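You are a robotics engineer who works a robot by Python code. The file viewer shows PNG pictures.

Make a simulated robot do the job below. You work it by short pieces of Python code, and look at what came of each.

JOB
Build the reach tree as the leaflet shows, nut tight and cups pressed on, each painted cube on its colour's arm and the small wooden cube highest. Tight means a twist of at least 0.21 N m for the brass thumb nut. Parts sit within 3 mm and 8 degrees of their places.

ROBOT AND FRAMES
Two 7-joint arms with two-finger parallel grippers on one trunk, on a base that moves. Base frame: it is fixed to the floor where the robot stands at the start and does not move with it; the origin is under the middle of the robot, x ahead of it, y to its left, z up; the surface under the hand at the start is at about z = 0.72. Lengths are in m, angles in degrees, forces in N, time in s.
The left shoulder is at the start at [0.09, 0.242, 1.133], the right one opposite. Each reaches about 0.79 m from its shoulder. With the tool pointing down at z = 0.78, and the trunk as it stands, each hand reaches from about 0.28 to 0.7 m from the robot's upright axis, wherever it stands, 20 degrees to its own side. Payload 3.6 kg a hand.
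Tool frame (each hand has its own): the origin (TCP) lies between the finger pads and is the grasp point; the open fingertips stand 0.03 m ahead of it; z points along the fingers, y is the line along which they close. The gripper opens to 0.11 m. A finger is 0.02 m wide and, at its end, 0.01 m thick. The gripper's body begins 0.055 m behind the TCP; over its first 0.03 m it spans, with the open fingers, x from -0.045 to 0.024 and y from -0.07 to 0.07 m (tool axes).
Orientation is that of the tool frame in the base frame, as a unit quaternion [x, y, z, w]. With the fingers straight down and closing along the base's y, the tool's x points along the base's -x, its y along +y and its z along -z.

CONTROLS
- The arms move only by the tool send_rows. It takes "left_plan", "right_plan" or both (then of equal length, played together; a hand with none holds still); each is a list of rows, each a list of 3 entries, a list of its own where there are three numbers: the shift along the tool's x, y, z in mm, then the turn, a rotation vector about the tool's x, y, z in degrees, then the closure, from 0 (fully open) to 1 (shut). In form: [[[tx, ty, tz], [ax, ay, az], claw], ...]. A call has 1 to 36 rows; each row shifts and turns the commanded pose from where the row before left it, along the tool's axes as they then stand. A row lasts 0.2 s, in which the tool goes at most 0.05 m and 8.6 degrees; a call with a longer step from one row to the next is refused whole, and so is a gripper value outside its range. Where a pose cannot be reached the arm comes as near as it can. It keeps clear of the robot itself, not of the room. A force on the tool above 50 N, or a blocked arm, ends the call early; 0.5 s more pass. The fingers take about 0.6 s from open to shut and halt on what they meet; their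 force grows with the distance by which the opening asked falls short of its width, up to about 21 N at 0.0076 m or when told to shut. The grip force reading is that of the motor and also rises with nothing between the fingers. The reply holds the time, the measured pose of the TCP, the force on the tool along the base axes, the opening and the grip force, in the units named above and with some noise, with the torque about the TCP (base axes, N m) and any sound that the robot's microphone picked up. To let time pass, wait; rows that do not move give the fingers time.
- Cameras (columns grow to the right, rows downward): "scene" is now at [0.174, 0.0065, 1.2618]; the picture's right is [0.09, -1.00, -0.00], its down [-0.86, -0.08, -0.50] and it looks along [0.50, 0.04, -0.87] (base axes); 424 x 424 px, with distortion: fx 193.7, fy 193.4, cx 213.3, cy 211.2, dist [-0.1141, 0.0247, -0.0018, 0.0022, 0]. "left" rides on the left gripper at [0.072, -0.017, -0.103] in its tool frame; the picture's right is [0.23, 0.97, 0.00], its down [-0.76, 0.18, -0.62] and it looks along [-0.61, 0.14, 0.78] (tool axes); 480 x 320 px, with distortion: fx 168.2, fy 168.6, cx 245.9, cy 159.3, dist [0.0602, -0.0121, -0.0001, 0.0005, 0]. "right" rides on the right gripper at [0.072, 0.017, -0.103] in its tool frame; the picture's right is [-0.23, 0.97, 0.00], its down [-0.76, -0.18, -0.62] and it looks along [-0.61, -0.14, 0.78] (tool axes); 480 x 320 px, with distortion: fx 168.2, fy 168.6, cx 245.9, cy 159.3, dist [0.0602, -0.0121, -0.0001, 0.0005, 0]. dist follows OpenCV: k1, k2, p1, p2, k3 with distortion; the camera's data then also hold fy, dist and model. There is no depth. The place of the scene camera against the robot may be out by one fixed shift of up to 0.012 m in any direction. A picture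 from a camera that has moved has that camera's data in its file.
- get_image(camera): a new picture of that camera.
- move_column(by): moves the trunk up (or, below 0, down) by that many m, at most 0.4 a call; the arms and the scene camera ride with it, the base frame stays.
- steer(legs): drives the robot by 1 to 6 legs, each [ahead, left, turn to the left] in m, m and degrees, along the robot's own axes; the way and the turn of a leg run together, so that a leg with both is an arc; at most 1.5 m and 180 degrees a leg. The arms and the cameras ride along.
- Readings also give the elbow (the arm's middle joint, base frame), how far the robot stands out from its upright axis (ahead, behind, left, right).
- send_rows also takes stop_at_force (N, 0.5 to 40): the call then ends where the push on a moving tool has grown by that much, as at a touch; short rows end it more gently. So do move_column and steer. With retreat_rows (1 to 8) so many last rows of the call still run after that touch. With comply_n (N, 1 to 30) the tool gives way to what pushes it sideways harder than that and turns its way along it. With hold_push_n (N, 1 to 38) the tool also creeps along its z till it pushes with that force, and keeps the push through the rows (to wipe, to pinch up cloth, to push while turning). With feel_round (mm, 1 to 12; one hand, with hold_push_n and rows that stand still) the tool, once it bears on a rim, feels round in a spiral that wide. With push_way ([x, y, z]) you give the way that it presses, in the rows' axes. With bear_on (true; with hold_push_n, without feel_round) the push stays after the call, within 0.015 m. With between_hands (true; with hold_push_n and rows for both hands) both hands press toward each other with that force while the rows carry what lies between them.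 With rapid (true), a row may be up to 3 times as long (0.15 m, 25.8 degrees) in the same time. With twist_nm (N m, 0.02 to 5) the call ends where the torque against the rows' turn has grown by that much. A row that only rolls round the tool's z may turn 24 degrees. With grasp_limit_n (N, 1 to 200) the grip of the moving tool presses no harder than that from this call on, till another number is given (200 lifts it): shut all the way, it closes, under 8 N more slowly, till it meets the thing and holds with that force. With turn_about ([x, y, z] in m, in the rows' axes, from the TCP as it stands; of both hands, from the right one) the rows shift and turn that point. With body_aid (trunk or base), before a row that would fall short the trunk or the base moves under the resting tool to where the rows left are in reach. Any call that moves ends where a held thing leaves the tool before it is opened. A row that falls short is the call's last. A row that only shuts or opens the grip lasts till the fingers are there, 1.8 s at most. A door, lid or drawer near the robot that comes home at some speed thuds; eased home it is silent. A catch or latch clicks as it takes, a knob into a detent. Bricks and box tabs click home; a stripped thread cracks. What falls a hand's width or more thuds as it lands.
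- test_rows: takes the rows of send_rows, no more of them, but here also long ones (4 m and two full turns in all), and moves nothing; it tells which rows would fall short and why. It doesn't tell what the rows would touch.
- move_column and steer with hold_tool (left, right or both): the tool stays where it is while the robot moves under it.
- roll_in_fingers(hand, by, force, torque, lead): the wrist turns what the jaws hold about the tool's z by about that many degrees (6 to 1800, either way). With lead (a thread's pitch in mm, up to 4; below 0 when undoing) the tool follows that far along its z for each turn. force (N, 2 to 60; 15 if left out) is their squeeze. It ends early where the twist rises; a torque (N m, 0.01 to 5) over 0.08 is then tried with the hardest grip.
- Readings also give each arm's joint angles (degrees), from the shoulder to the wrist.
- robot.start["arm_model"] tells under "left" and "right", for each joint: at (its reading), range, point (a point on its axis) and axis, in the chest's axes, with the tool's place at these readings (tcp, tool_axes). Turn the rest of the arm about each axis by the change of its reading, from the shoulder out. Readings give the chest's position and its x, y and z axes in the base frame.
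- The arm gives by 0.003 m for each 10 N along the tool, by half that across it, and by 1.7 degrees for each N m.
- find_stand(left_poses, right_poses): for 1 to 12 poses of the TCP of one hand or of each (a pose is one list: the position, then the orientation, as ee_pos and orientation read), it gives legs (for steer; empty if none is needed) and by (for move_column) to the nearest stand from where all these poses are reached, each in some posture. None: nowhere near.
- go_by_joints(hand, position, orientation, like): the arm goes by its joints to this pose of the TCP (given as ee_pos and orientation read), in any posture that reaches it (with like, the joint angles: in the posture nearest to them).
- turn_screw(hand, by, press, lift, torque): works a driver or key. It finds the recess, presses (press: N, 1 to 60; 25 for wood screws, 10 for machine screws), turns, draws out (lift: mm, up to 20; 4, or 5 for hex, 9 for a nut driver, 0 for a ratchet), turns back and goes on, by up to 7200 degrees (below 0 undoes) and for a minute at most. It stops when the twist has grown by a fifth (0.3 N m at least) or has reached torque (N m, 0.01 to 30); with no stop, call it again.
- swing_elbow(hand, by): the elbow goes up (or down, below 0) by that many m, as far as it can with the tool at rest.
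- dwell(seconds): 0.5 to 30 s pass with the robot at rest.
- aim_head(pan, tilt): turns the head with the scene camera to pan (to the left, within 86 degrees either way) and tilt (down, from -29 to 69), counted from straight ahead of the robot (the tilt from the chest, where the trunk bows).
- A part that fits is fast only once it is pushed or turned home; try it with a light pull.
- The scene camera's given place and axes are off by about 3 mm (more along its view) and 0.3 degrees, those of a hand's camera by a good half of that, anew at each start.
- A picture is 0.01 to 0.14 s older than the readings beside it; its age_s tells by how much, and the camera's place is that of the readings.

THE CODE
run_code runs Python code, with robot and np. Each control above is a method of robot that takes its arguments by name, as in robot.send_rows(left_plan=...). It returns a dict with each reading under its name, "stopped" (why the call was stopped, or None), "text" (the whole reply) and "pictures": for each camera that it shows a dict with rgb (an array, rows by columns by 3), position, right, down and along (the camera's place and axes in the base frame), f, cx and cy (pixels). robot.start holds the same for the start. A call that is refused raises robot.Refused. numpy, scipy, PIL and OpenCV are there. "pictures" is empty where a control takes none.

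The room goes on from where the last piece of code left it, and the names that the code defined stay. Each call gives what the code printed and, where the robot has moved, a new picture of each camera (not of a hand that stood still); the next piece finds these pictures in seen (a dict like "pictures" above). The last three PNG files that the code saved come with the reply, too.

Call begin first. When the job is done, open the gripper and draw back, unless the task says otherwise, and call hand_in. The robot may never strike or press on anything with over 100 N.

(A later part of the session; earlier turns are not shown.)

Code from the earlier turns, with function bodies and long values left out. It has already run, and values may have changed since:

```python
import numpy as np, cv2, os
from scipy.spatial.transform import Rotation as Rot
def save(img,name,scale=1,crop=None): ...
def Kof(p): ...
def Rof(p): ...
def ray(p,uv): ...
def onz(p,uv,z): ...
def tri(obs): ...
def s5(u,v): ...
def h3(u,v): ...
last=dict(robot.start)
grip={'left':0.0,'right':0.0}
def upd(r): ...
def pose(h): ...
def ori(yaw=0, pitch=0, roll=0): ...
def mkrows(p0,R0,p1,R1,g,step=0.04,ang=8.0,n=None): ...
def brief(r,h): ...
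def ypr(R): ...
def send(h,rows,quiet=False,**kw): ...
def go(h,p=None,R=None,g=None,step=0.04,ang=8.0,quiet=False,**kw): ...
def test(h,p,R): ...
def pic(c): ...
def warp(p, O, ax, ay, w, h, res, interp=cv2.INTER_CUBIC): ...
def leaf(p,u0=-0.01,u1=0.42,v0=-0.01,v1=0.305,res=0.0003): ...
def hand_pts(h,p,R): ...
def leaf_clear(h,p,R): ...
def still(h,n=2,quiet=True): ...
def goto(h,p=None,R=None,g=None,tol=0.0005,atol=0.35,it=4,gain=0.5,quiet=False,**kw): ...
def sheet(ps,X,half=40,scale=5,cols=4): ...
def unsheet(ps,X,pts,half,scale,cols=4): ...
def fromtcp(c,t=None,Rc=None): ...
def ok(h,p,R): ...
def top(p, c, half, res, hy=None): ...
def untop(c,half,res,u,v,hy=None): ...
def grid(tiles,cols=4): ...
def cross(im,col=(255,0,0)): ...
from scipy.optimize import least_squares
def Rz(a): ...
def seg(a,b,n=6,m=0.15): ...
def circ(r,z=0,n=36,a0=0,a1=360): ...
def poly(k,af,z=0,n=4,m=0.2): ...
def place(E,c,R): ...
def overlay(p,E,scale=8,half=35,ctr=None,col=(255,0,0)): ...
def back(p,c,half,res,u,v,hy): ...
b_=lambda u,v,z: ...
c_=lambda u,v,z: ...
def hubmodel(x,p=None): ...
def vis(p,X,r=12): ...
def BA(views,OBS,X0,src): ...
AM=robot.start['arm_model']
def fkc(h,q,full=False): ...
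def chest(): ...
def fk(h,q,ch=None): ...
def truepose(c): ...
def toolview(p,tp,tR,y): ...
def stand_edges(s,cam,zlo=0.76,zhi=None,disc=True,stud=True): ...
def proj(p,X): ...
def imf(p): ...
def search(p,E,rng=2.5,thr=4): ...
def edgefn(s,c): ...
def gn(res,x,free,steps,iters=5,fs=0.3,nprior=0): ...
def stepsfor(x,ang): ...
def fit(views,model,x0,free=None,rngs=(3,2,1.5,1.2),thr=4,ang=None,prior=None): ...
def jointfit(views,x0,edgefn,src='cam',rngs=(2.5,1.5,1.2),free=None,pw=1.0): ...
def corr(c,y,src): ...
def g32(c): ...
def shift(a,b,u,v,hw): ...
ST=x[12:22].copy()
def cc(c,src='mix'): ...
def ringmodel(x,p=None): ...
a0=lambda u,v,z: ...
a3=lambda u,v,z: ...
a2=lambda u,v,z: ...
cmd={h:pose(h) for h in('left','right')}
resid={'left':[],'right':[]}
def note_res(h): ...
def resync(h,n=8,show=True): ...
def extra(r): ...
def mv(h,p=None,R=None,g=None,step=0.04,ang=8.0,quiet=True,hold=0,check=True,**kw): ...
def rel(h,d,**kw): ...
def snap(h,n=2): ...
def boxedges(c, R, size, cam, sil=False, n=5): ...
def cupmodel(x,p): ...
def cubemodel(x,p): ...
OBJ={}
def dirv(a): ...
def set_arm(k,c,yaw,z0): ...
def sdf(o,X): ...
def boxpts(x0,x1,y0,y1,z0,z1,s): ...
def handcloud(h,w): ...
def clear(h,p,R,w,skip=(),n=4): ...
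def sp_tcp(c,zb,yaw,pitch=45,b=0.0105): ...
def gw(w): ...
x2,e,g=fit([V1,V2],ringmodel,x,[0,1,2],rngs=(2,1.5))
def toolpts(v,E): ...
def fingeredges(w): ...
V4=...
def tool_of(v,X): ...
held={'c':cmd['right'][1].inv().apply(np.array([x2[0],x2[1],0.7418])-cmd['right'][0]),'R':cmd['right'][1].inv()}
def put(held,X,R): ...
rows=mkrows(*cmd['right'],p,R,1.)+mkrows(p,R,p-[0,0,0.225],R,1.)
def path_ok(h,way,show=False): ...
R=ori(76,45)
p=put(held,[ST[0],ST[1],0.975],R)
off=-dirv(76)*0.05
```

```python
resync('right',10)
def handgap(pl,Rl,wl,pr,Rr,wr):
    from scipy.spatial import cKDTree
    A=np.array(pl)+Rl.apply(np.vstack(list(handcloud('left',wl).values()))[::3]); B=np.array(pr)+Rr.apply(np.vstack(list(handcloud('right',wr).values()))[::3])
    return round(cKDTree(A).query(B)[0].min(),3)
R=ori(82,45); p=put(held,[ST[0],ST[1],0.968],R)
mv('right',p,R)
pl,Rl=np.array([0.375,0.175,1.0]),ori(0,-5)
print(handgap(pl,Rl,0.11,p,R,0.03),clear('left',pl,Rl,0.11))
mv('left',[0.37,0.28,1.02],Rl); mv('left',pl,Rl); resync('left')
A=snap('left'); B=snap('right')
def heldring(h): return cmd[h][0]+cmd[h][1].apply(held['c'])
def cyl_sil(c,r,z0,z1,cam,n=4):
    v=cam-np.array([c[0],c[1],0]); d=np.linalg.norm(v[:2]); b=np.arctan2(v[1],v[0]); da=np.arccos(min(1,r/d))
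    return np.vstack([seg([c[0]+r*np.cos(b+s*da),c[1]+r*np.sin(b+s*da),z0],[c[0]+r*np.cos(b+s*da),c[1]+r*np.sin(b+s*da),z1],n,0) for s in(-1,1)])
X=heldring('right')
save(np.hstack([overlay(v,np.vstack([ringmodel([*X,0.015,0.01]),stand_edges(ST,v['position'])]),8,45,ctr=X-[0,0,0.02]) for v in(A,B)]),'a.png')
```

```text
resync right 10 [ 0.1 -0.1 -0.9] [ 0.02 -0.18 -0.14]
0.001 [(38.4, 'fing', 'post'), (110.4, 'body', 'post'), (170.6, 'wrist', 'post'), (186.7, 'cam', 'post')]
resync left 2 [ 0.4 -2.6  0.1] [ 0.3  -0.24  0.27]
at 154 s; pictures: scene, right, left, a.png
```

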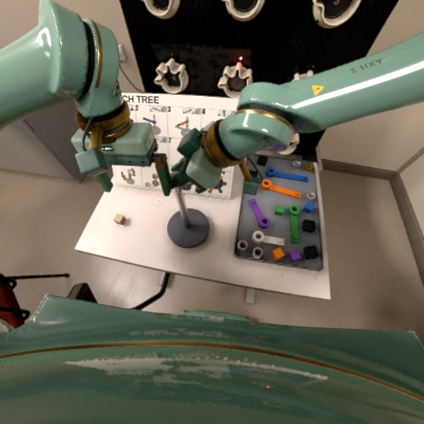

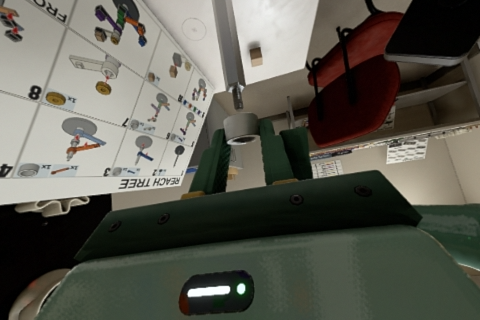

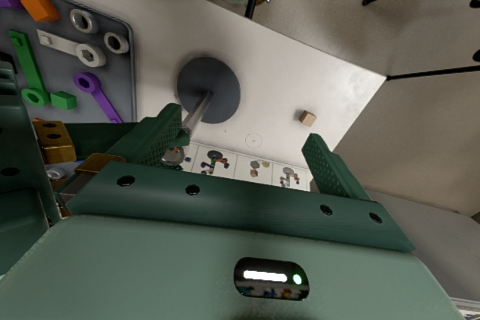

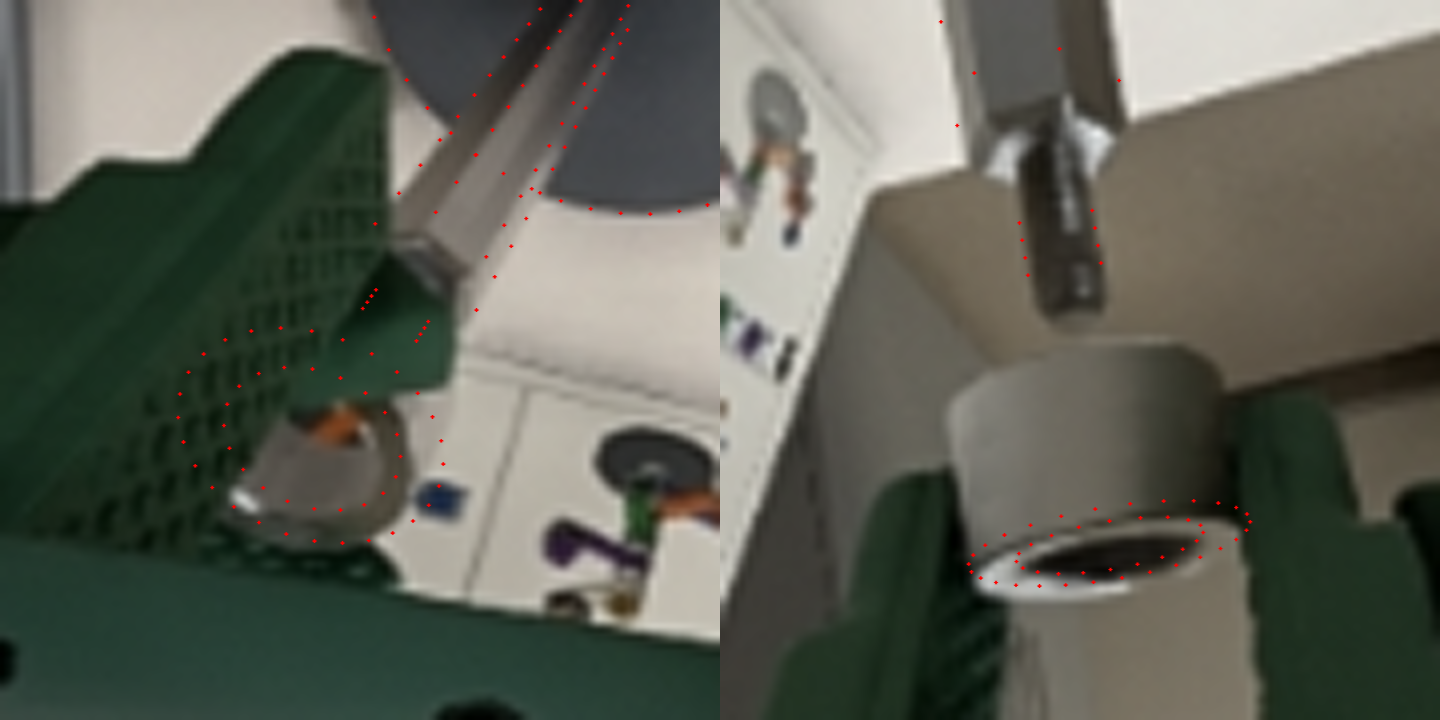

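```python
r=upd(robot.dwell(seconds=0.6)); brief(r,'left'); brief(r,'right'); extra(r)
print(handgap(*cmd['left'],0.11,*cmd['right'],0.03))
rel('left',[-0.005,0.04,0.0],quiet=False)
for pl,Rl in [([0.36,0.21,1.0],ori(-25,0)),([0.40,0.20,1.0],ori(-60,0)),([0.42,0.20,1.01],ori(-90,0)),([0.413,0.18,1.04],ori(-276,-25))]:
    print(pl,handgap(pl,Rl,0.11,*cmd['right'],0.03),clear('left',pl,Rl,0.11,n=2))
```

```text
left t 154.2 p [0.3752 0.1736 1.0006] yaw/tilt [ 0.3 -4.8  0. ] F [-0.2, -0.4, -0.2] T [-0.01, 0.0, 0.01] w 0.11 gf 0.1 stop None
right t 154.2 p [0.4111 0.0945 0.9847] yaw/tilt [82.2 44.8  0.1] F [0.0, -0.3, 0.9] T [0.01, 0.03, 0.0] w 0.0283 gf 20.8 stop None
0.001
left t 155.0 p [0.3704 0.2131 0.9999] yaw/tilt [ 0.3 -4.7 -0.1] F [0.3, 0.3, 0.8] T [0.04, 0.01, -0.03] w 0.11 gf 0.0 stop None
   err [ 0.   0.7 -0.3] [-0.4 -0.1  0.1]
[0.36, 0.21, 1.0] 0.047 [(81.6, 'fing', 'post'), (126.3, 'body', 'post')]
[0.4, 0.2, 1.0] 0.049 [(79.2, 'fing', 'post'), (118.8, 'body', 'post')]
[0.42, 0.2, 1.01] 0.069 [(97.9, 'fing', 'post'), (130.0, 'body', 'post')]
[0.413, 0.18, 1.04] 0.062 [(99.6, 'fing', 'post'), (172.0, 'body', 'post')]
at 155 s; pictures: scene, left
```

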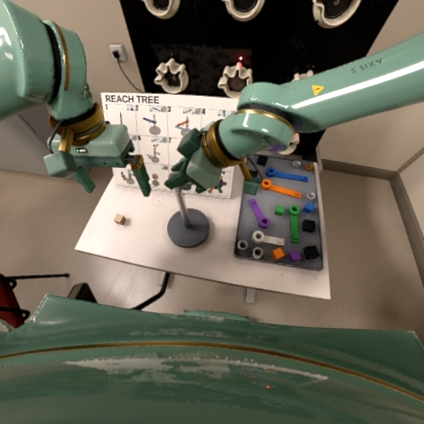

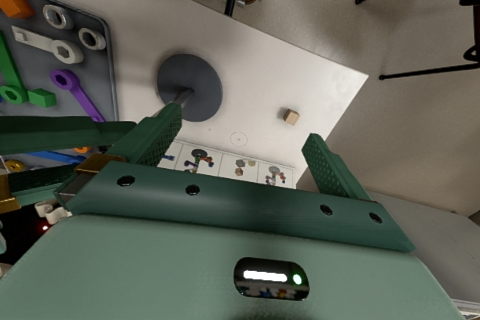

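```python
from scipy.spatial import cKDTree
_mv=mv
HELD={'left':None,'right':'sp3'}
def other(h): return 'left' if h=='right' else 'right'
def width(h): return round(last[h+'_gripper_width'],3)
def gate(h,p0,R0,p,R,ws,margin,skip):
    o=other(h); B=cmd[o][0]+cmd[o][1].apply(np.vstack(list(handcloud(o,width(o)).values()))[::2])
    _,_,pts,_=fk(o,last[o+'_joint angles']); T=cKDTree(B)
    n=max(1,int(np.linalg.norm(p-p0)/0.015),int((R0.inv()*R).magnitude()/0.12)); rv=(R0.inv()*R).as_rotvec()
    for i in range(1,n+1):
        pi=p0+(p-p0)*i/n; Ri=R0*Rot.from_rotvec(rv*i/n)
        for w in ws:
            c=clear(h,pi,Ri,w,skip,1)[0]
            if c[0]<margin: raise RuntimeError(f'clearance {c} at {pi} {ypr(Ri)} w={w}')
            A=pi+Ri.apply(np.vstack(list(handcloud(h,w).values()))[::3]); d=T.query(A)[0].min()
            a,b=pts[3],pts[5]; t=np.clip((A-a)@(b-a)/((b-a)@(b-a)),0,1); d=min(d,np.linalg.norm(A-a-t[:,None]*(b-a),axis=1).min()-0.05)
            if d<0.012: raise RuntimeError(f'hands {d} at {pi}')
def mv(h,p=None,R=None,g=None,margin=1.5,skip=(),**kw):
    p0,R0=cmd[h]; p=p0 if p is None else np.array(p,float); R=R0 if R is None else R
    ws={width(h)}
    if g is not None and (1-g)*0.11>width(h): ws.add(round((1-g)*0.11,3))
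    gate(h,p0,R0,p,R,ws,margin,tuple(skip)+(HELD[h],))
    return _mv(h,p,R,g,**kw)
def ik(h,p,R,q0,wq=1e-3):
    rg=np.array(AM[h]['range'],float)
    def f(q):
        a,b,_,_=fk(h,q); return np.r_[(a-p)*100,(b*R.inv()).as_rotvec()*20,wq*(q-q0)]
    s=least_squares(f,np.clip(q0,rg[:,0]+3,rg[:,1]-3),bounds=(rg[:,0]+2,rg[:,1]-2)); return np.round(s.x,1),round(float(np.linalg.norm(s.fun[:6])),3)
def joints(h,p,R,like):
    r=upd(robot.go_by_joints(hand=h,position=list(map(float,p)),orientation=R.as_quat().tolist(),like=list(map(float,like))))
    cmd[h]=(np.array(p,float),R); resid[h]=[]; note_res(h); brief(r,h); extra(r); print(last[h+'_joint angles']); return r
mv('left',[0.36,0.40,1.08],ori(0,0))
q=np.array(last['left_joint angles']); print(q)
qf=q.copy(); qf[4]-=180; qf[5]*=-1; qf[6]-=180
for p,R in [([0.36,0.40,1.08],ori(0,0)),([0.36,0.40,1.08],ori(60,0)),([0.413,0.18,1.04],ori(84,-25)),([0.42,0.185,0.78],ori(84,-30)),([0.35,0.155,0.81],ori(144,-30)),([0.35,0.155,0.97],ori(144,-30))]:
    print(p,ypr(R),ik('left',np.array(p),R,qf))
```

```text
[ 100.2   85.4  -64.1  122.1  162.2 -144.7   96.8]
[0.36, 0.4, 1.08] [ 0. -0.  0.] (array([ 168. ,   77.5, -139.4,  126.6, -114.5,  120.2, -170. ]), 4.055)
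[0.36, 0.4, 1.08] [60. -0.  0.] (array([ 113. ,   85.1,  -77.2,  122.5, -131.2,  143. , -135.9]), 0.001)
[0.413, 0.18, 1.04] [ 84. -25.   0.] (array([100.8,  59.6, -76.7, 121.8, -98.4,  96.3, -62. ]), 0.0)
[0.42, 0.185, 0.78] [ 84. -30.  -0.] (array([  66.7,   56.4,  -85.1,  108. , -108. ,   62.2,  -69.5]), 0.001)
[0.35, 0.155, 0.81] [144. -30.   0.] (array([  76.9,   59. , -104.3,  138.3, -162. ,   67.1,   36.6]), 2.448)
[0.35, 0.155, 0.97] [144. -30.   0.] (array([  73.4,   52.6,  -60.1,  142. , -142.1,  107.8,   10.9]), 4.58)
at 157 s; pictures: scene, left
```

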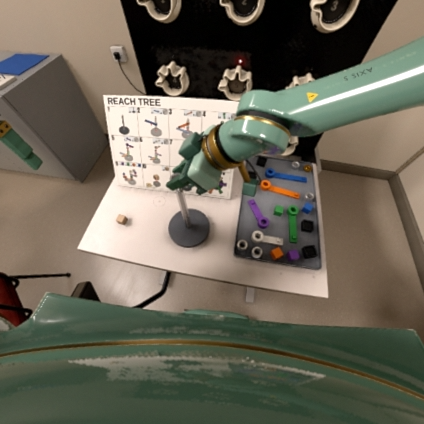

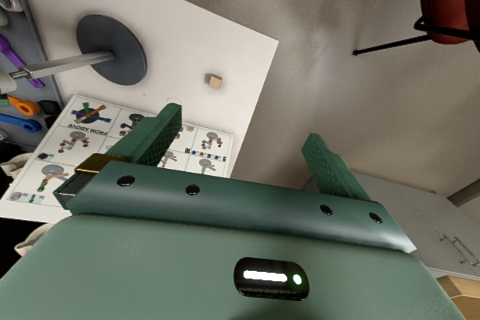

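```python
print(last['chest position'],last['trunk travel left (down, up)'],pose('right')[0]-cmd['right'][0])
mv('left',[0.40,0.47,1.06],ori(0,0))
q=np.array(last['left_joint angles']); print(q)
like,e=ik('left',np.array([0.40,0.47,1.06]),ori(80,-25),np.array([100.8,59.6,-76.7,121.8,-98.4,96.3,-62.])); print(like,e)
try: joints('left',[0.40,0.47,1.06],ori(80,-25),like)
except robot.Refused as ex: print('refused',ex)
print(last['chest position'],pose('right')[0]-cmd['right'][0])
```

```text
[0.0665, 0.0013, 1.148] [-0.25, 0.513] [ 0.0005 -0.0001  0.0026]
[  94.1   85.   -63.8  106.9  150.  -140.2   76.6]
[ 106.5   85.9  -80.4   92.4 -112.4  133.6 -135.7] 0.001
left t 163.8 p [0.399  0.4703 1.0607] yaw/tilt [ 79.9 -25.   -0.3] F [1.0, -0.3, 0.0] T [-0.02, -0.02, 0.02] w 0.11 gf 0.0 stop None
[72.5, 84.9, -46.6, 92.3, -115.7, 134.5, -136.5]
[0.0635, -0.0001, 1.1606] [-0.     -0.      0.0025]
at 164 s; pictures: scene, left
```

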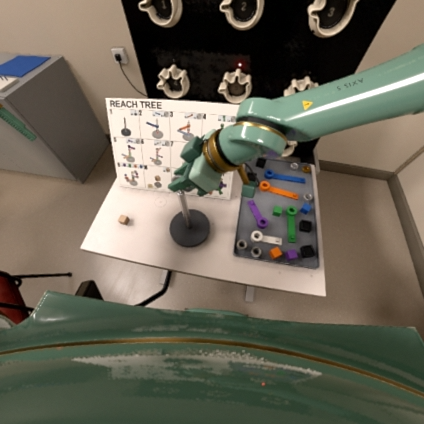

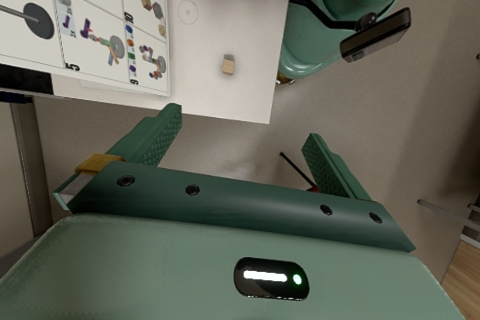

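```python
OBSP=(np.array([0.418,0.18,1.0]),ori(84,-22))
mv('left',[0.42,0.3,1.02],OBSP[1]); mv('left',*OBSP); resync('left'); print(last['left_joint angles'],last['chest position'])
A=snap('left'); B=snap('right')
X=heldring('right')
save(np.hstack([overlay(v,np.vstack([ringmodel([*X,0.015,0.01]),stand_edges(ST,v['position'])]),8,45,ctr=X-[0,0,0.02]) for v in(A,B)]),'a.png')
```

```text
resync left 3 [-0.   0.7  0.3] [ 0.02 -0.16 -0.  ]
[71.9, 51.4, -48.1, 122.1, -124.0, 118.1, -69.8] [0.0672, -0.0004, 1.1477]
at 168 s; pictures: scene, left, a.png
```

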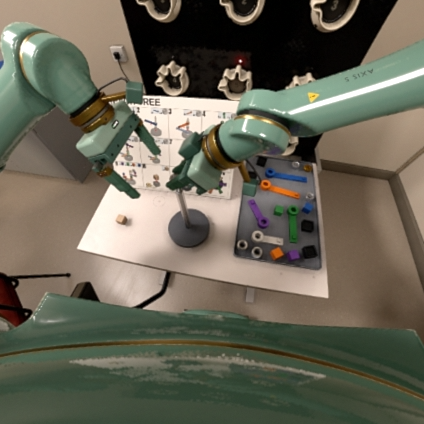

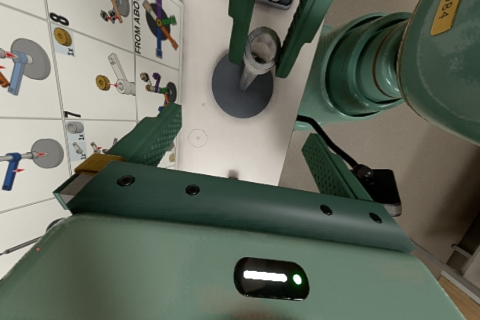

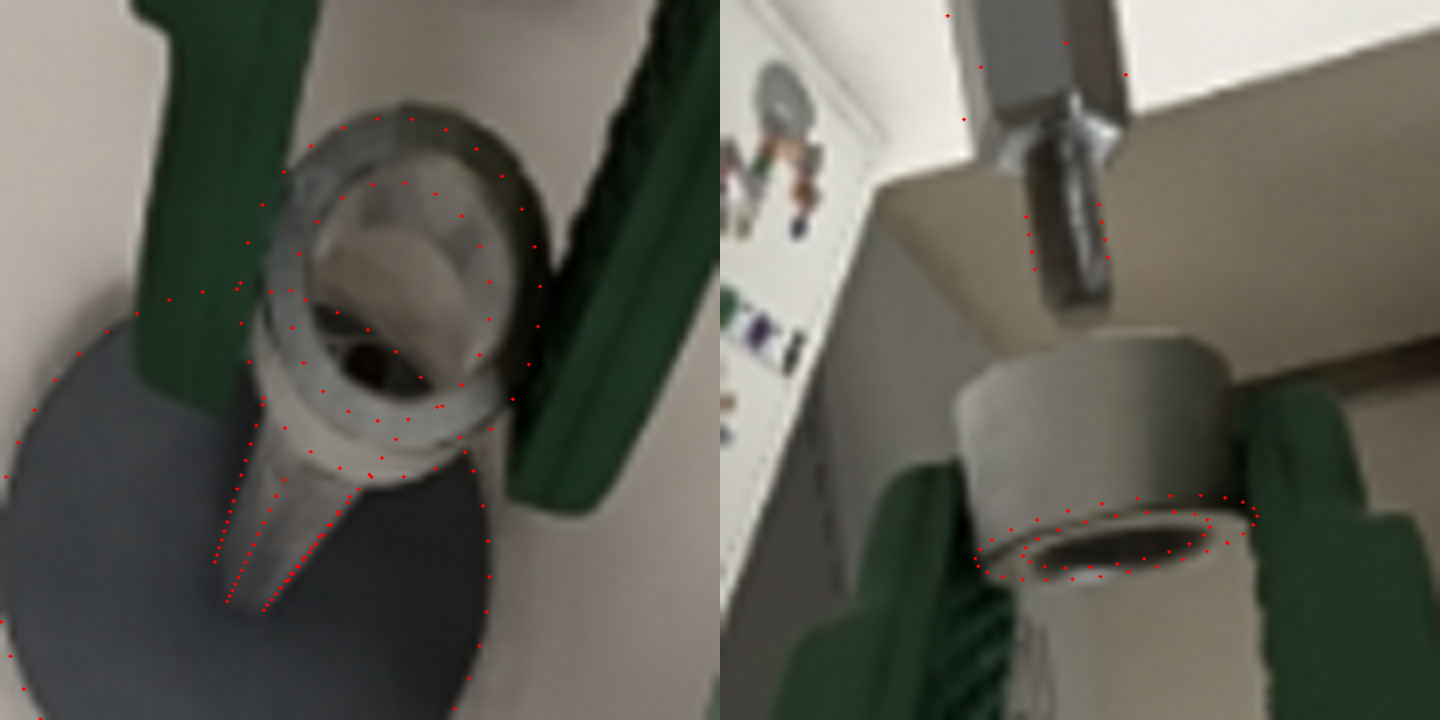

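```python
def tiltR(a,b): return Rot.from_euler('xy',[a,b],degrees=True).as_matrix()
def spmodel(x,p):
    # x: top centre, tilt x, tilt y, ro, ri, h
    R=tiltR(x[3],x[4]); cam=R.T@(p['position']-x[:3]); ro,ri,hh=x[5:8]
    b=np.degrees(np.arctan2(cam[1],cam[0]))
    E=[circ(ro-0.0002,0,24),circ(ri,0,16),cyl_sil([0,0],ro,-hh+0.002,-0.002,cam,5),circ(ro,-hh,11,b-60,b+60)]
    return place(np.vstack(E),x[:3],R)
x0=np.r_[X+[-0.001,-0.002,0.001],0,0,0.015,0.0098,0.018]
xa,e,g=fit([A],spmodel,x0,[0,1],rngs=(3,2,1.5),ang=[3,4]); print(xa,e,g)
xs,e,g=fit([A,B],spmodel,xa,[0,1,2,3,4,5,6,7],rngs=(2,1.5,1.2),ang=[3,4]); print(xs,e,g)
t=[overlay(v,spmodel(xs,v),10,30) for v in(A,B)]
t+=[cv2.resize(v['rgb'][100:160,212:272],None,fx=10,fy=10,interpolation=cv2.INTER_CUBIC) for v in(V4,B)]
save(grid(t,2),'a.png')
```

```text
[0.4108 0.1071 0.969  0.     0.     0.015  0.0098 0.018 ] 0.5601690478436818 1.0
[ 0.4112  0.1073  0.9687 -1.2334 -0.798   0.0145  0.0099  0.017 ] 0.2641536566612677 0.9098360655737705
at 168 s; pictures: a.png
```

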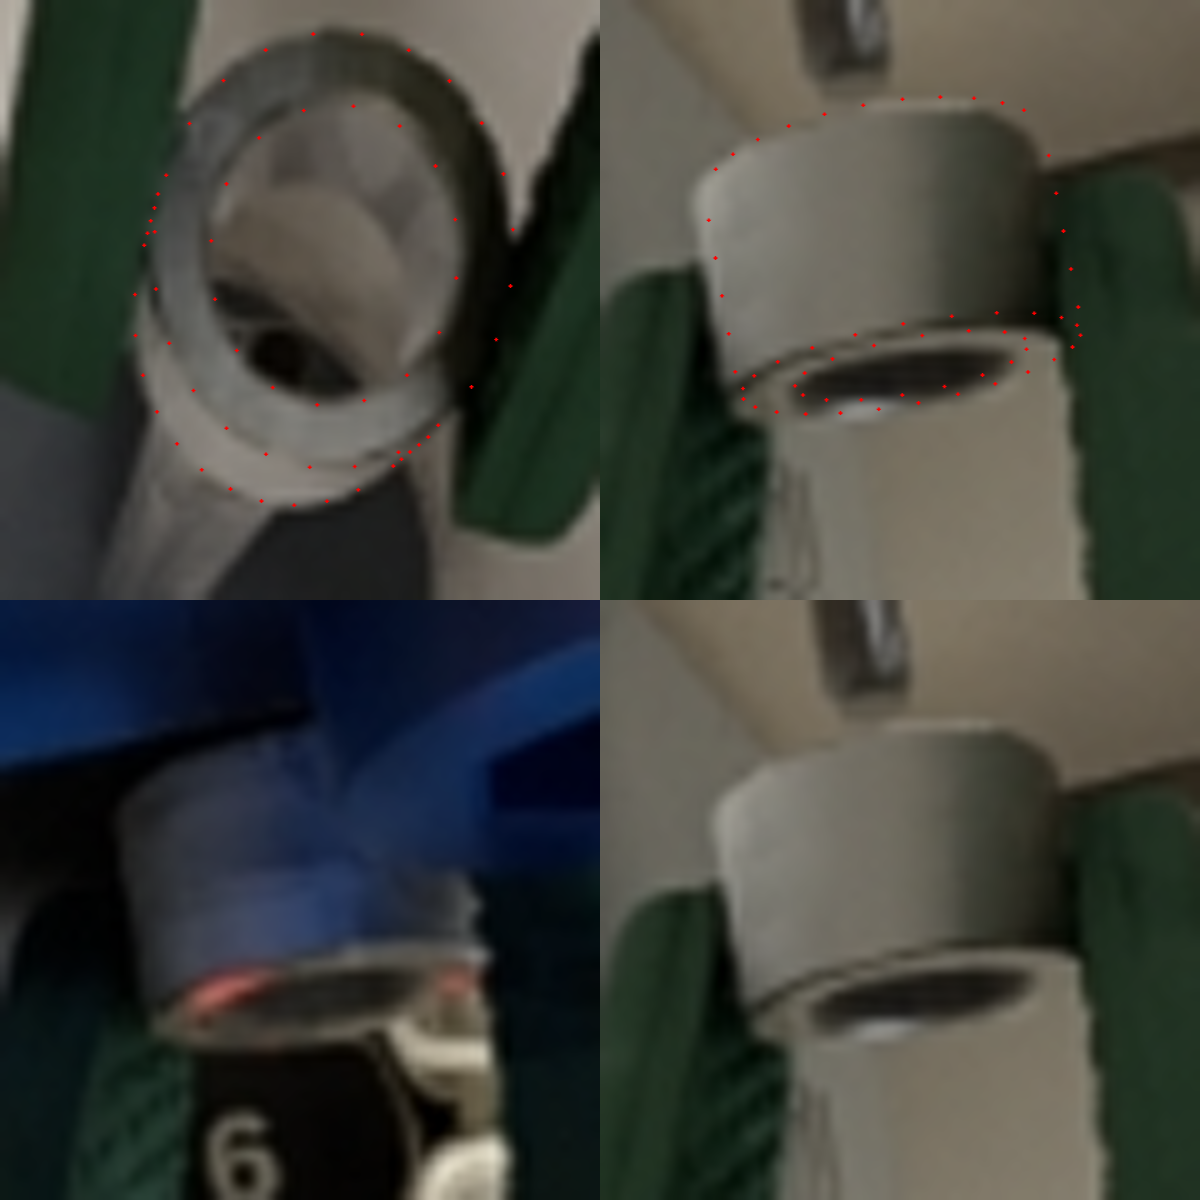

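```python
r=rel('right',[0,0,-0.024],stop_at_force=3,quiet=False)
A=snap('left'); B=snap('right'); X=heldring('right')
def ctr_pair(v,X,ro,ri):
    xr,e,g=fit([v],ringmodel,[*X,ro,ri],[0,1],rngs=(3,2,1.5)); xr,e,g=fit([v],ringmodel,xr,[0,1,3,4],rngs=(1.5,1.2))
    return xr,e
xr,e=ctr_pair(A,X+[-0.002,-0.0015,0],0.0148,0.0102); print(xr,e)
xs,e,g=fit([A],lambda x,p:place(circ(x[3],0,14),x[:3],0),[xr[0],xr[1],0.940,0.0028],[0,1],rngs=(2.5,2,1.5)); print(xs,e)
sA,e,g=fit([A],lambda s,p:stand_edges(s,p['position'],zhi=0.89,stud=False),ST,[0,1],rngs=(2,1.5)); print(sA[:2],e)
sB,e,g=fit([B],lambda s,p:stand_edges(s,p['position'],zhi=0.915,stud=False),ST,[0,1],rngs=(2,1.5)); print(sB[:2],e)
xb,e,g=fit([B],spmodel,np.r_[X,0,0,0.0148,0.0102,0.0175],[0,2],rngs=(2,1.5,1.2),ang=[3,4]); print(xb,e)
save(np.hstack([overlay(A,np.vstack([ringmodel(xr),place(circ(xs[3],0,14),xs[:3],0)]),12,30),overlay(B,np.vstack([spmodel(xb,B),stand_edges(sB,B['position'])]),12,30,ctr=X-[0,0,0.015])]),'a.png')
```

```text
right t 169.0 p [0.4113 0.0943 0.9607] yaw/tilt [82.2 44.9  0.1] F [-0.5, 0.1, -1.0] T [-0.01, -0.05, 0.01] w 0.0283 gf 20.8 stop None
   err [ 0.4 -0.5  3. ] [-0.1  0.1  0.3]
[0.411  0.1062 0.944  0.0142 0.0104] 0.205779037938514
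[0.4114 0.1079 0.94   0.0028] 0.300731657996941
[0.4119 0.1083] 0.10394671944313431
[0.4132 0.1098] 0.11124478810546681
[0.413  0.1088 0.9449 0.     0.     0.0148 0.0102 0.0175] 0.4137510734744412
at 170 s; pictures: scene, right, a.png
```

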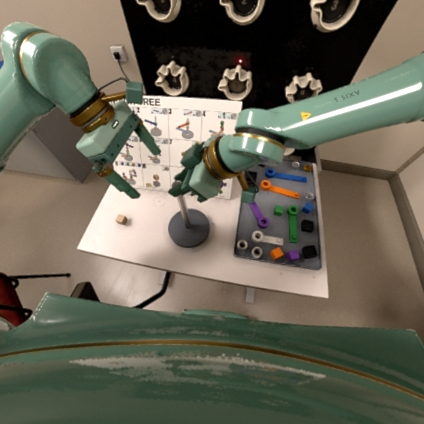

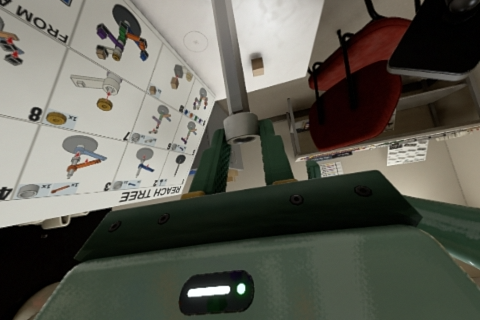

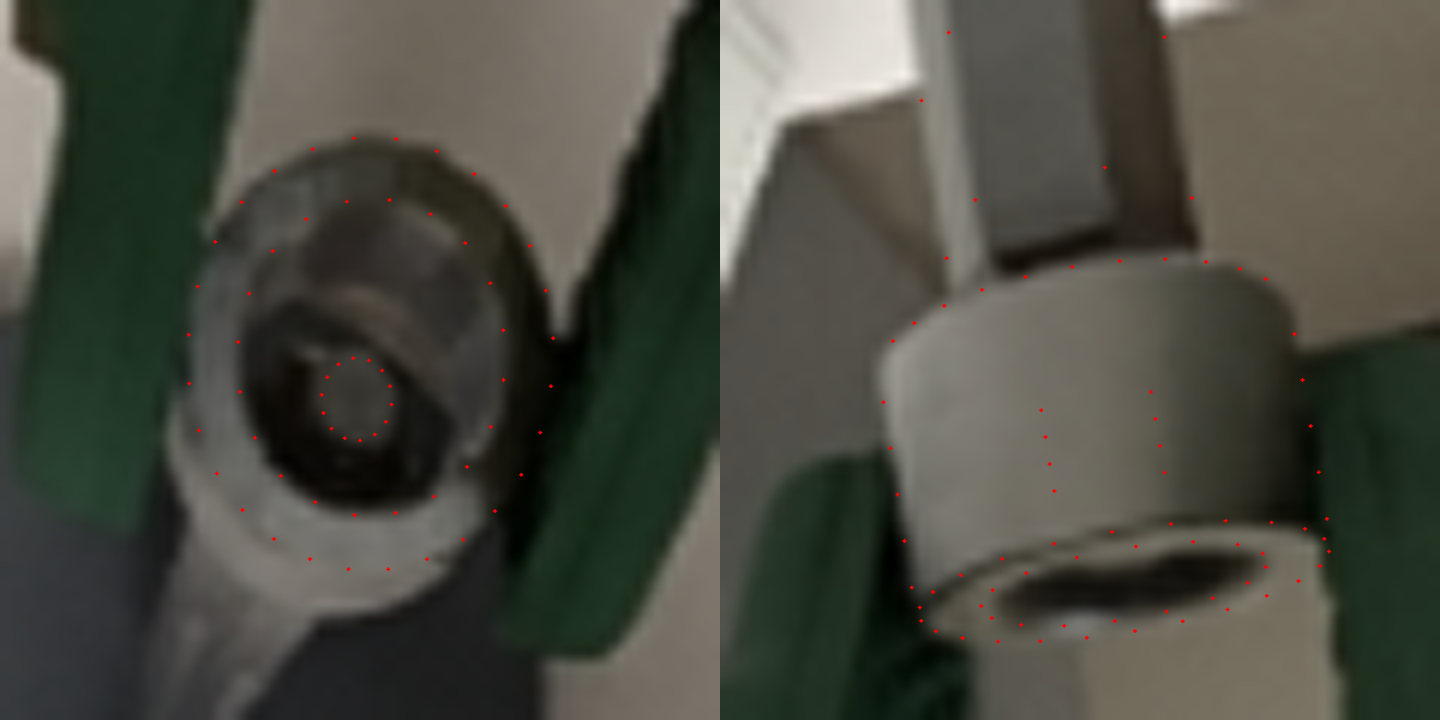

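```python
def force(h,n=3):
    r=still(h,n); return np.array(r[h+'_wrist_force']),np.array(r[h+'_ft_torque'])
rel('right',[0.0004,0.0014,0])
print('F0',*force('right'))
for dz in(0.006,0.008,0.015,0.03):
    r=rel('right',[0,0,-dz],stop_at_force=3,step=0.005)
    print(np.round(heldring('right')[2],4),*force('right'),last['right_joint angles'])
    if r['stopped']: break
A=snap('left'); save(overlay(A,ringmodel([*heldring('right'),0.0145,0.0103]),10,45),'a.png')
```

```text
F0 [0.9 0.  0.2] [ 0.02 -0.05 -0.01]
0.938 [ 1.2 -0.3  0.1] [ 0.01  0.01 -0.02] [115.4, 15.5, -115.4, 114.8, -116.0, 26.1, -155.0]
0.93 [ 0.  -0.8  0. ] [ 0.01 -0.01 -0.01] [114.0, 15.4, -115.6, 114.5, -118.3, 26.2, -154.0]
0.915 [ 0.8  0.1 -0.7] [ 0.02 -0.02 -0.02] [111.2, 15.3, -116.0, 113.9, -122.5, 26.6, -152.5]
0.885 [-1.1 -0.2  1.3] [-0.03  0.02  0.06] [106.5, 15.0, -116.7, 112.0, -127.7, 26.4, -151.5]
at 179 s; pictures: scene, right, a.png
```

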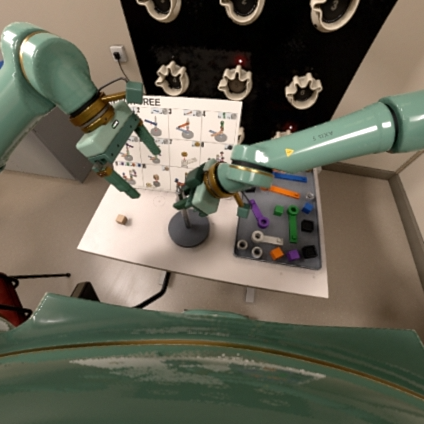

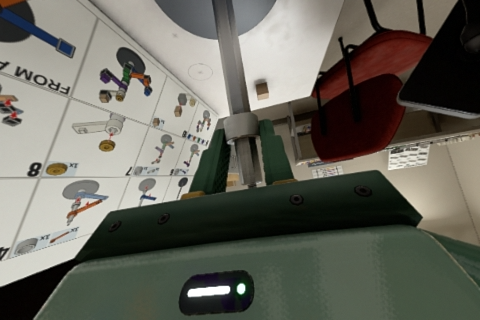

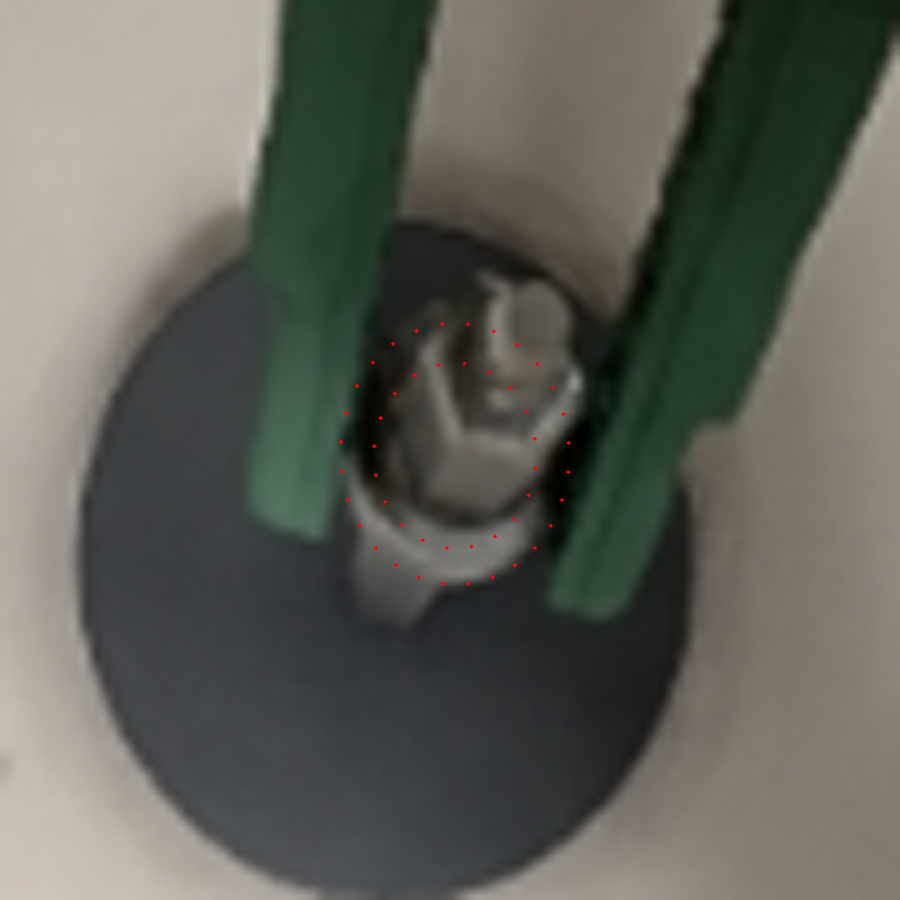

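```python
def lead_down(h,zfun,ztarget,F0=np.zeros(3),stepz=0.025,lim=3.5,gain=0.00015):
    while zfun()>ztarget+1e-5:
        dz=min(stepz,zfun()-ztarget)
        r=rel(h,[0,0,-dz],stop_at_force=lim,step=0.005,margin=0.5)
        F,T=force(h,3); d=F-F0; print(round(zfun(),4),np.round(d,1),T)
        if r['stopped']: return False
        if np.linalg.norm(d[:2])>1.2: rel(h,[*np.clip(d[:2]*gain,-0.0007,0.0007),0],margin=0.5)
    return True
rel('right',[-0.0003,0,0])
okk=lead_down('right',lambda:heldring('right')[2],0.7575,np.array([0.4,-0.2,0]))
print(okk,last['right_joint angles'])
B=snap('right'); save(B,'a.png',8,(190,70,300,170))
```

```text
right t 181.3 p [0.4103 0.0964 0.8864] yaw/tilt [82.1 44.8 -0.1] F [1.7, -0.4, -0.1] T [0.0, 0.01, -0.01] w 0.0283 gf 21.3 stop stopped in row 5 (right hand): the force on the tool changed by as much as was asked; the commanded pose now lies on the row's line, as far along as the tool got
   err [0. 0. 0.] [0. 0. 0.]
   >> stopped in row 5 (right hand): the force on the tool changed by as much as was asked; the commanded pose now lies on the row's line, as far along as the tool got
0.8726 [ 0.7 -0.6  0.4] [ 0.02 -0.02  0.  ]
False [103.8, 14.9, -116.8, 111.2, -131.3, 27.0, -150.6]
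at 183 s; pictures: scene, right, a.png
```

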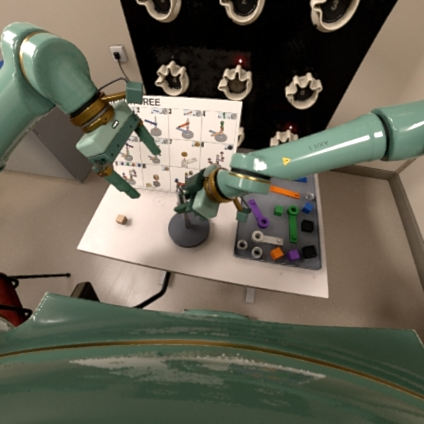

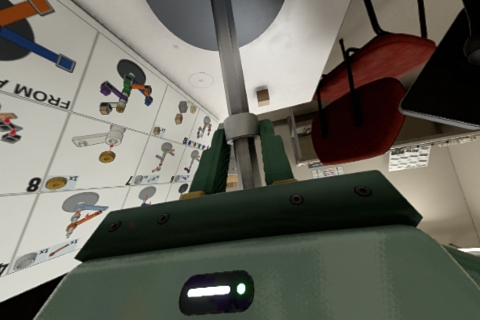

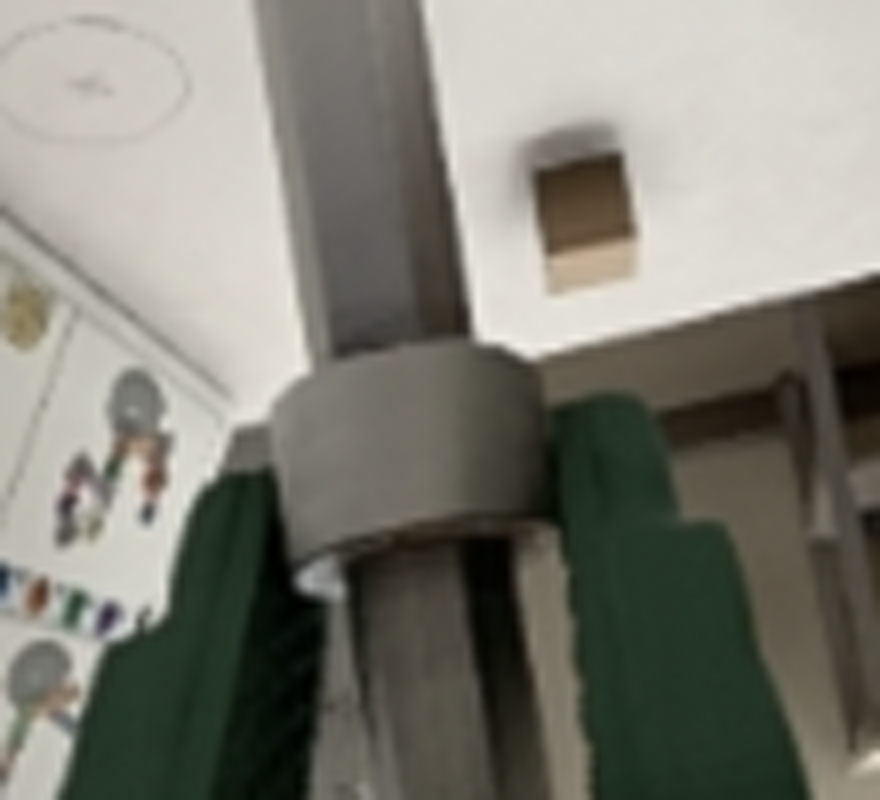

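```python
def _mv(h,p=None,R=None,g=None,step=0.04,ang=8.0,quiet=True,hold=0,check=True,**kw):
    p0,R0=cmd[h]; p=p0 if p is None else np.array(p,float); R=R0 if R is None else R
    if g is not None: grip[h]=g
    rows=mkrows(p0,R0,p,R,grip[h],step,ang)+[[[0,0,0],[0,0,0],float(grip[h])]]*hold
    if check and (np.linalg.norm(p-p0)>0.03 or (R0.inv()*R).magnitude()>0.1):
        t=robot.test_rows(**{h+'_plan':mkrows(p0,R0,p,R,grip[h])[:36]})
        if 'every row' not in t['text']: raise RuntimeError(t['text'])
    for i in range(0,len(rows),36):
        r=upd(robot.send_rows(**{h+'_plan':rows[i:i+36]},**kw))
        if r['stopped']: break
    if r['stopped']:
        pm,Rmm=pose(h); d=p-p0
        if "row's line" in r['stopped'] and np.linalg.norm(d)>1e-6 and (R0.inv()*R).magnitude()<1e-6:
            cmd[h]=(p0+d*((pm-p0)@d)/(d@d),R0)
        else: cmd[h]=(pm,Rmm); resid[h]=[]
    else: cmd[h]=(p,R)
    note_res(h); e=resid[h][-1]
    if not quiet or r['stopped'] or np.linalg.norm(e[:3])>0.004 or np.linalg.norm(e[3:])>0.02: brief(r,h); print('   err',np.round(e[:3]*1000,1),np.round(np.degrees(e[3:]),1))
    r2=dict(r); r2['text']='\n'.join(l for l in r['text'].split('\n') if not l.startswith('stopped')); extra(r2)
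    return r
cmd['right']=(cmd['right'][0],ori(82,45)); resid['right']=[]
def lead_down(h,zfun,ztarget,F0=np.zeros(3),stepz=0.02,lim=4.5,gain=0.00015,maxstops=3):
    ns=0
    while zfun()>ztarget+2e-4:
        dz=min(stepz,zfun()-ztarget)
        r=rel(h,[0,0,-dz],stop_at_force=lim,step=0.004,margin=0.5)
        F,T=force(h,3); d=F-F0; print(round(zfun(),4),np.round(d,1),T)
        if r['stopped']:
            ns+=1
            if ns>maxstops or d[2]>2: return False
        if np.linalg.norm(d[:2])>1.2: rel(h,[*np.clip(d[:2]*gain,-0.0007,0.0007),0],margin=0.5)
    return True
okk=lead_down('right',lambda:heldring('right')[2],0.758,np.array([0.2,-0.2,0]))
print(okk,last['right_joint angles']); print(np.round(np.array(resid['right'])*1000,1))
B=snap('right'); save(B,'a.png',8,(190,70,300,170))
```

```text
0.8527 [-0.4  0.1 -0.6] [-0.02  0.04 -0.01]
0.8327 [ 0.   0.3 -0.7] [-0.03  0.02  0.01]
0.8127 [-0.4  0.6 -1.7] [ 0.01  0.02 -0.03]
0.7927 [-0.7  0.5 -1.1] [-0.02  0.    0.  ]
0.7727 [ 0.5 -0.9  0.1] [-0.02 -0.03 -0.02]
0.758 [-0.7  0.1 -0.5] [ 0.    0.05 -0.01]
True [86.3, 12.6, -119.2, 97.7, -143.2, 21.8, -151.2]
[[ 0.5 -0.4  0.6 -2.8 -0.7  1.3]
 [-0.5 -0.1 -1.7 -1.3  2.   5.6]
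 [ 1.4  1.  -1.2 -1.3  2.   5.6]
 [ 1.5  0.  -1.5 -1.3  2.   5.6]
 [-0.1 -0.6 -1.2 -1.5 -0.6  4.5]
 [ 1.2  1.7 -0.7 -1.5 -0.6  4.5]]
at 197 s; pictures: scene, right, a.png
```

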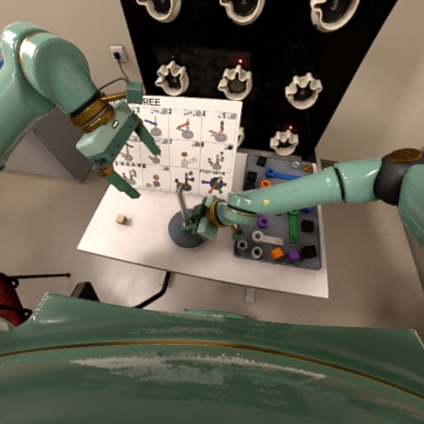

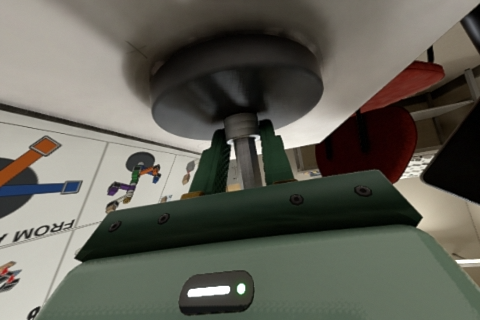

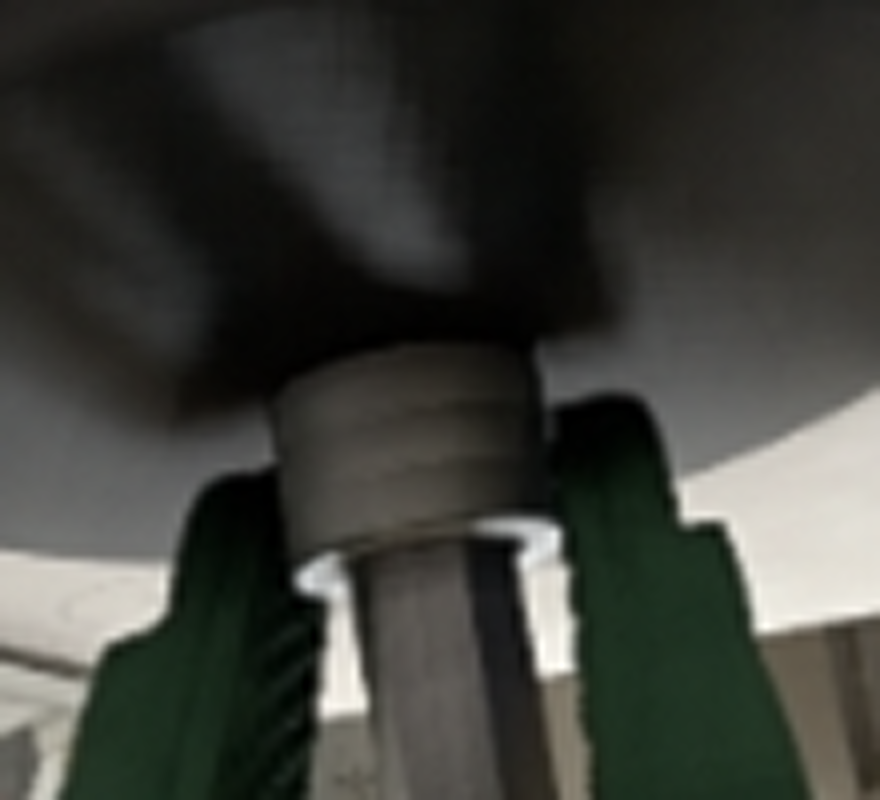

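```python
def touch(h,dist,lim=2.5,step=0.001,**kw):
    r=rel(h,[0,0,-dist],stop_at_force=lim,step=step,margin=-10,**kw); F,T=force(h,3); print('touch',bool(r['stopped']),F,T); return r
r=touch('right',0.009); print(heldring('right'))
if r['stopped']:
    mv('right',g=gw(0.046),hold=2,margin=-3); HELD['right']=None
    rel('right',-dirv(82)*0.04+[0,0,0.04],margin=-3); 
    OBJ['sp3']=[('c',ST[:2],0.0148,0.736,0.754)]
    B=snap('right'); A=snap('left')
    x,e,g=fit([B],spmodel,[ST[0],ST[1],0.7535,0,0,0.0148,0.0102,0.0175],[0,1,2],ang=[3,4]); print(x,e)
    save(overlay(B,spmodel(x,B),8,50),'a.png')
```

```text
right t 198.0 p [0.4119 0.0977 0.7711] yaw/tilt [82.2 44.7 -0. ] F [-0.7, 0.4, 0.4] T [0.01, 0.06, 0.02] w 0.0283 gf 20.2 stop stopped in row 5 (right hand): the force on the tool changed by as much as was asked; the commanded pose now lies on the row's line, as far along as the tool got
   err [1.6 1.3 0. ] [-0.3  0.   0.2]
touch True [-1.3  2.   0.4] [0.05 0.05 0.  ]
[0.4123 0.1104 0.7574]
[0.4137 0.1121 0.7544 0.     0.     0.0148 0.0102 0.0175] 0.12384441786318937
at 202 s; pictures: scene, right, a.png
```

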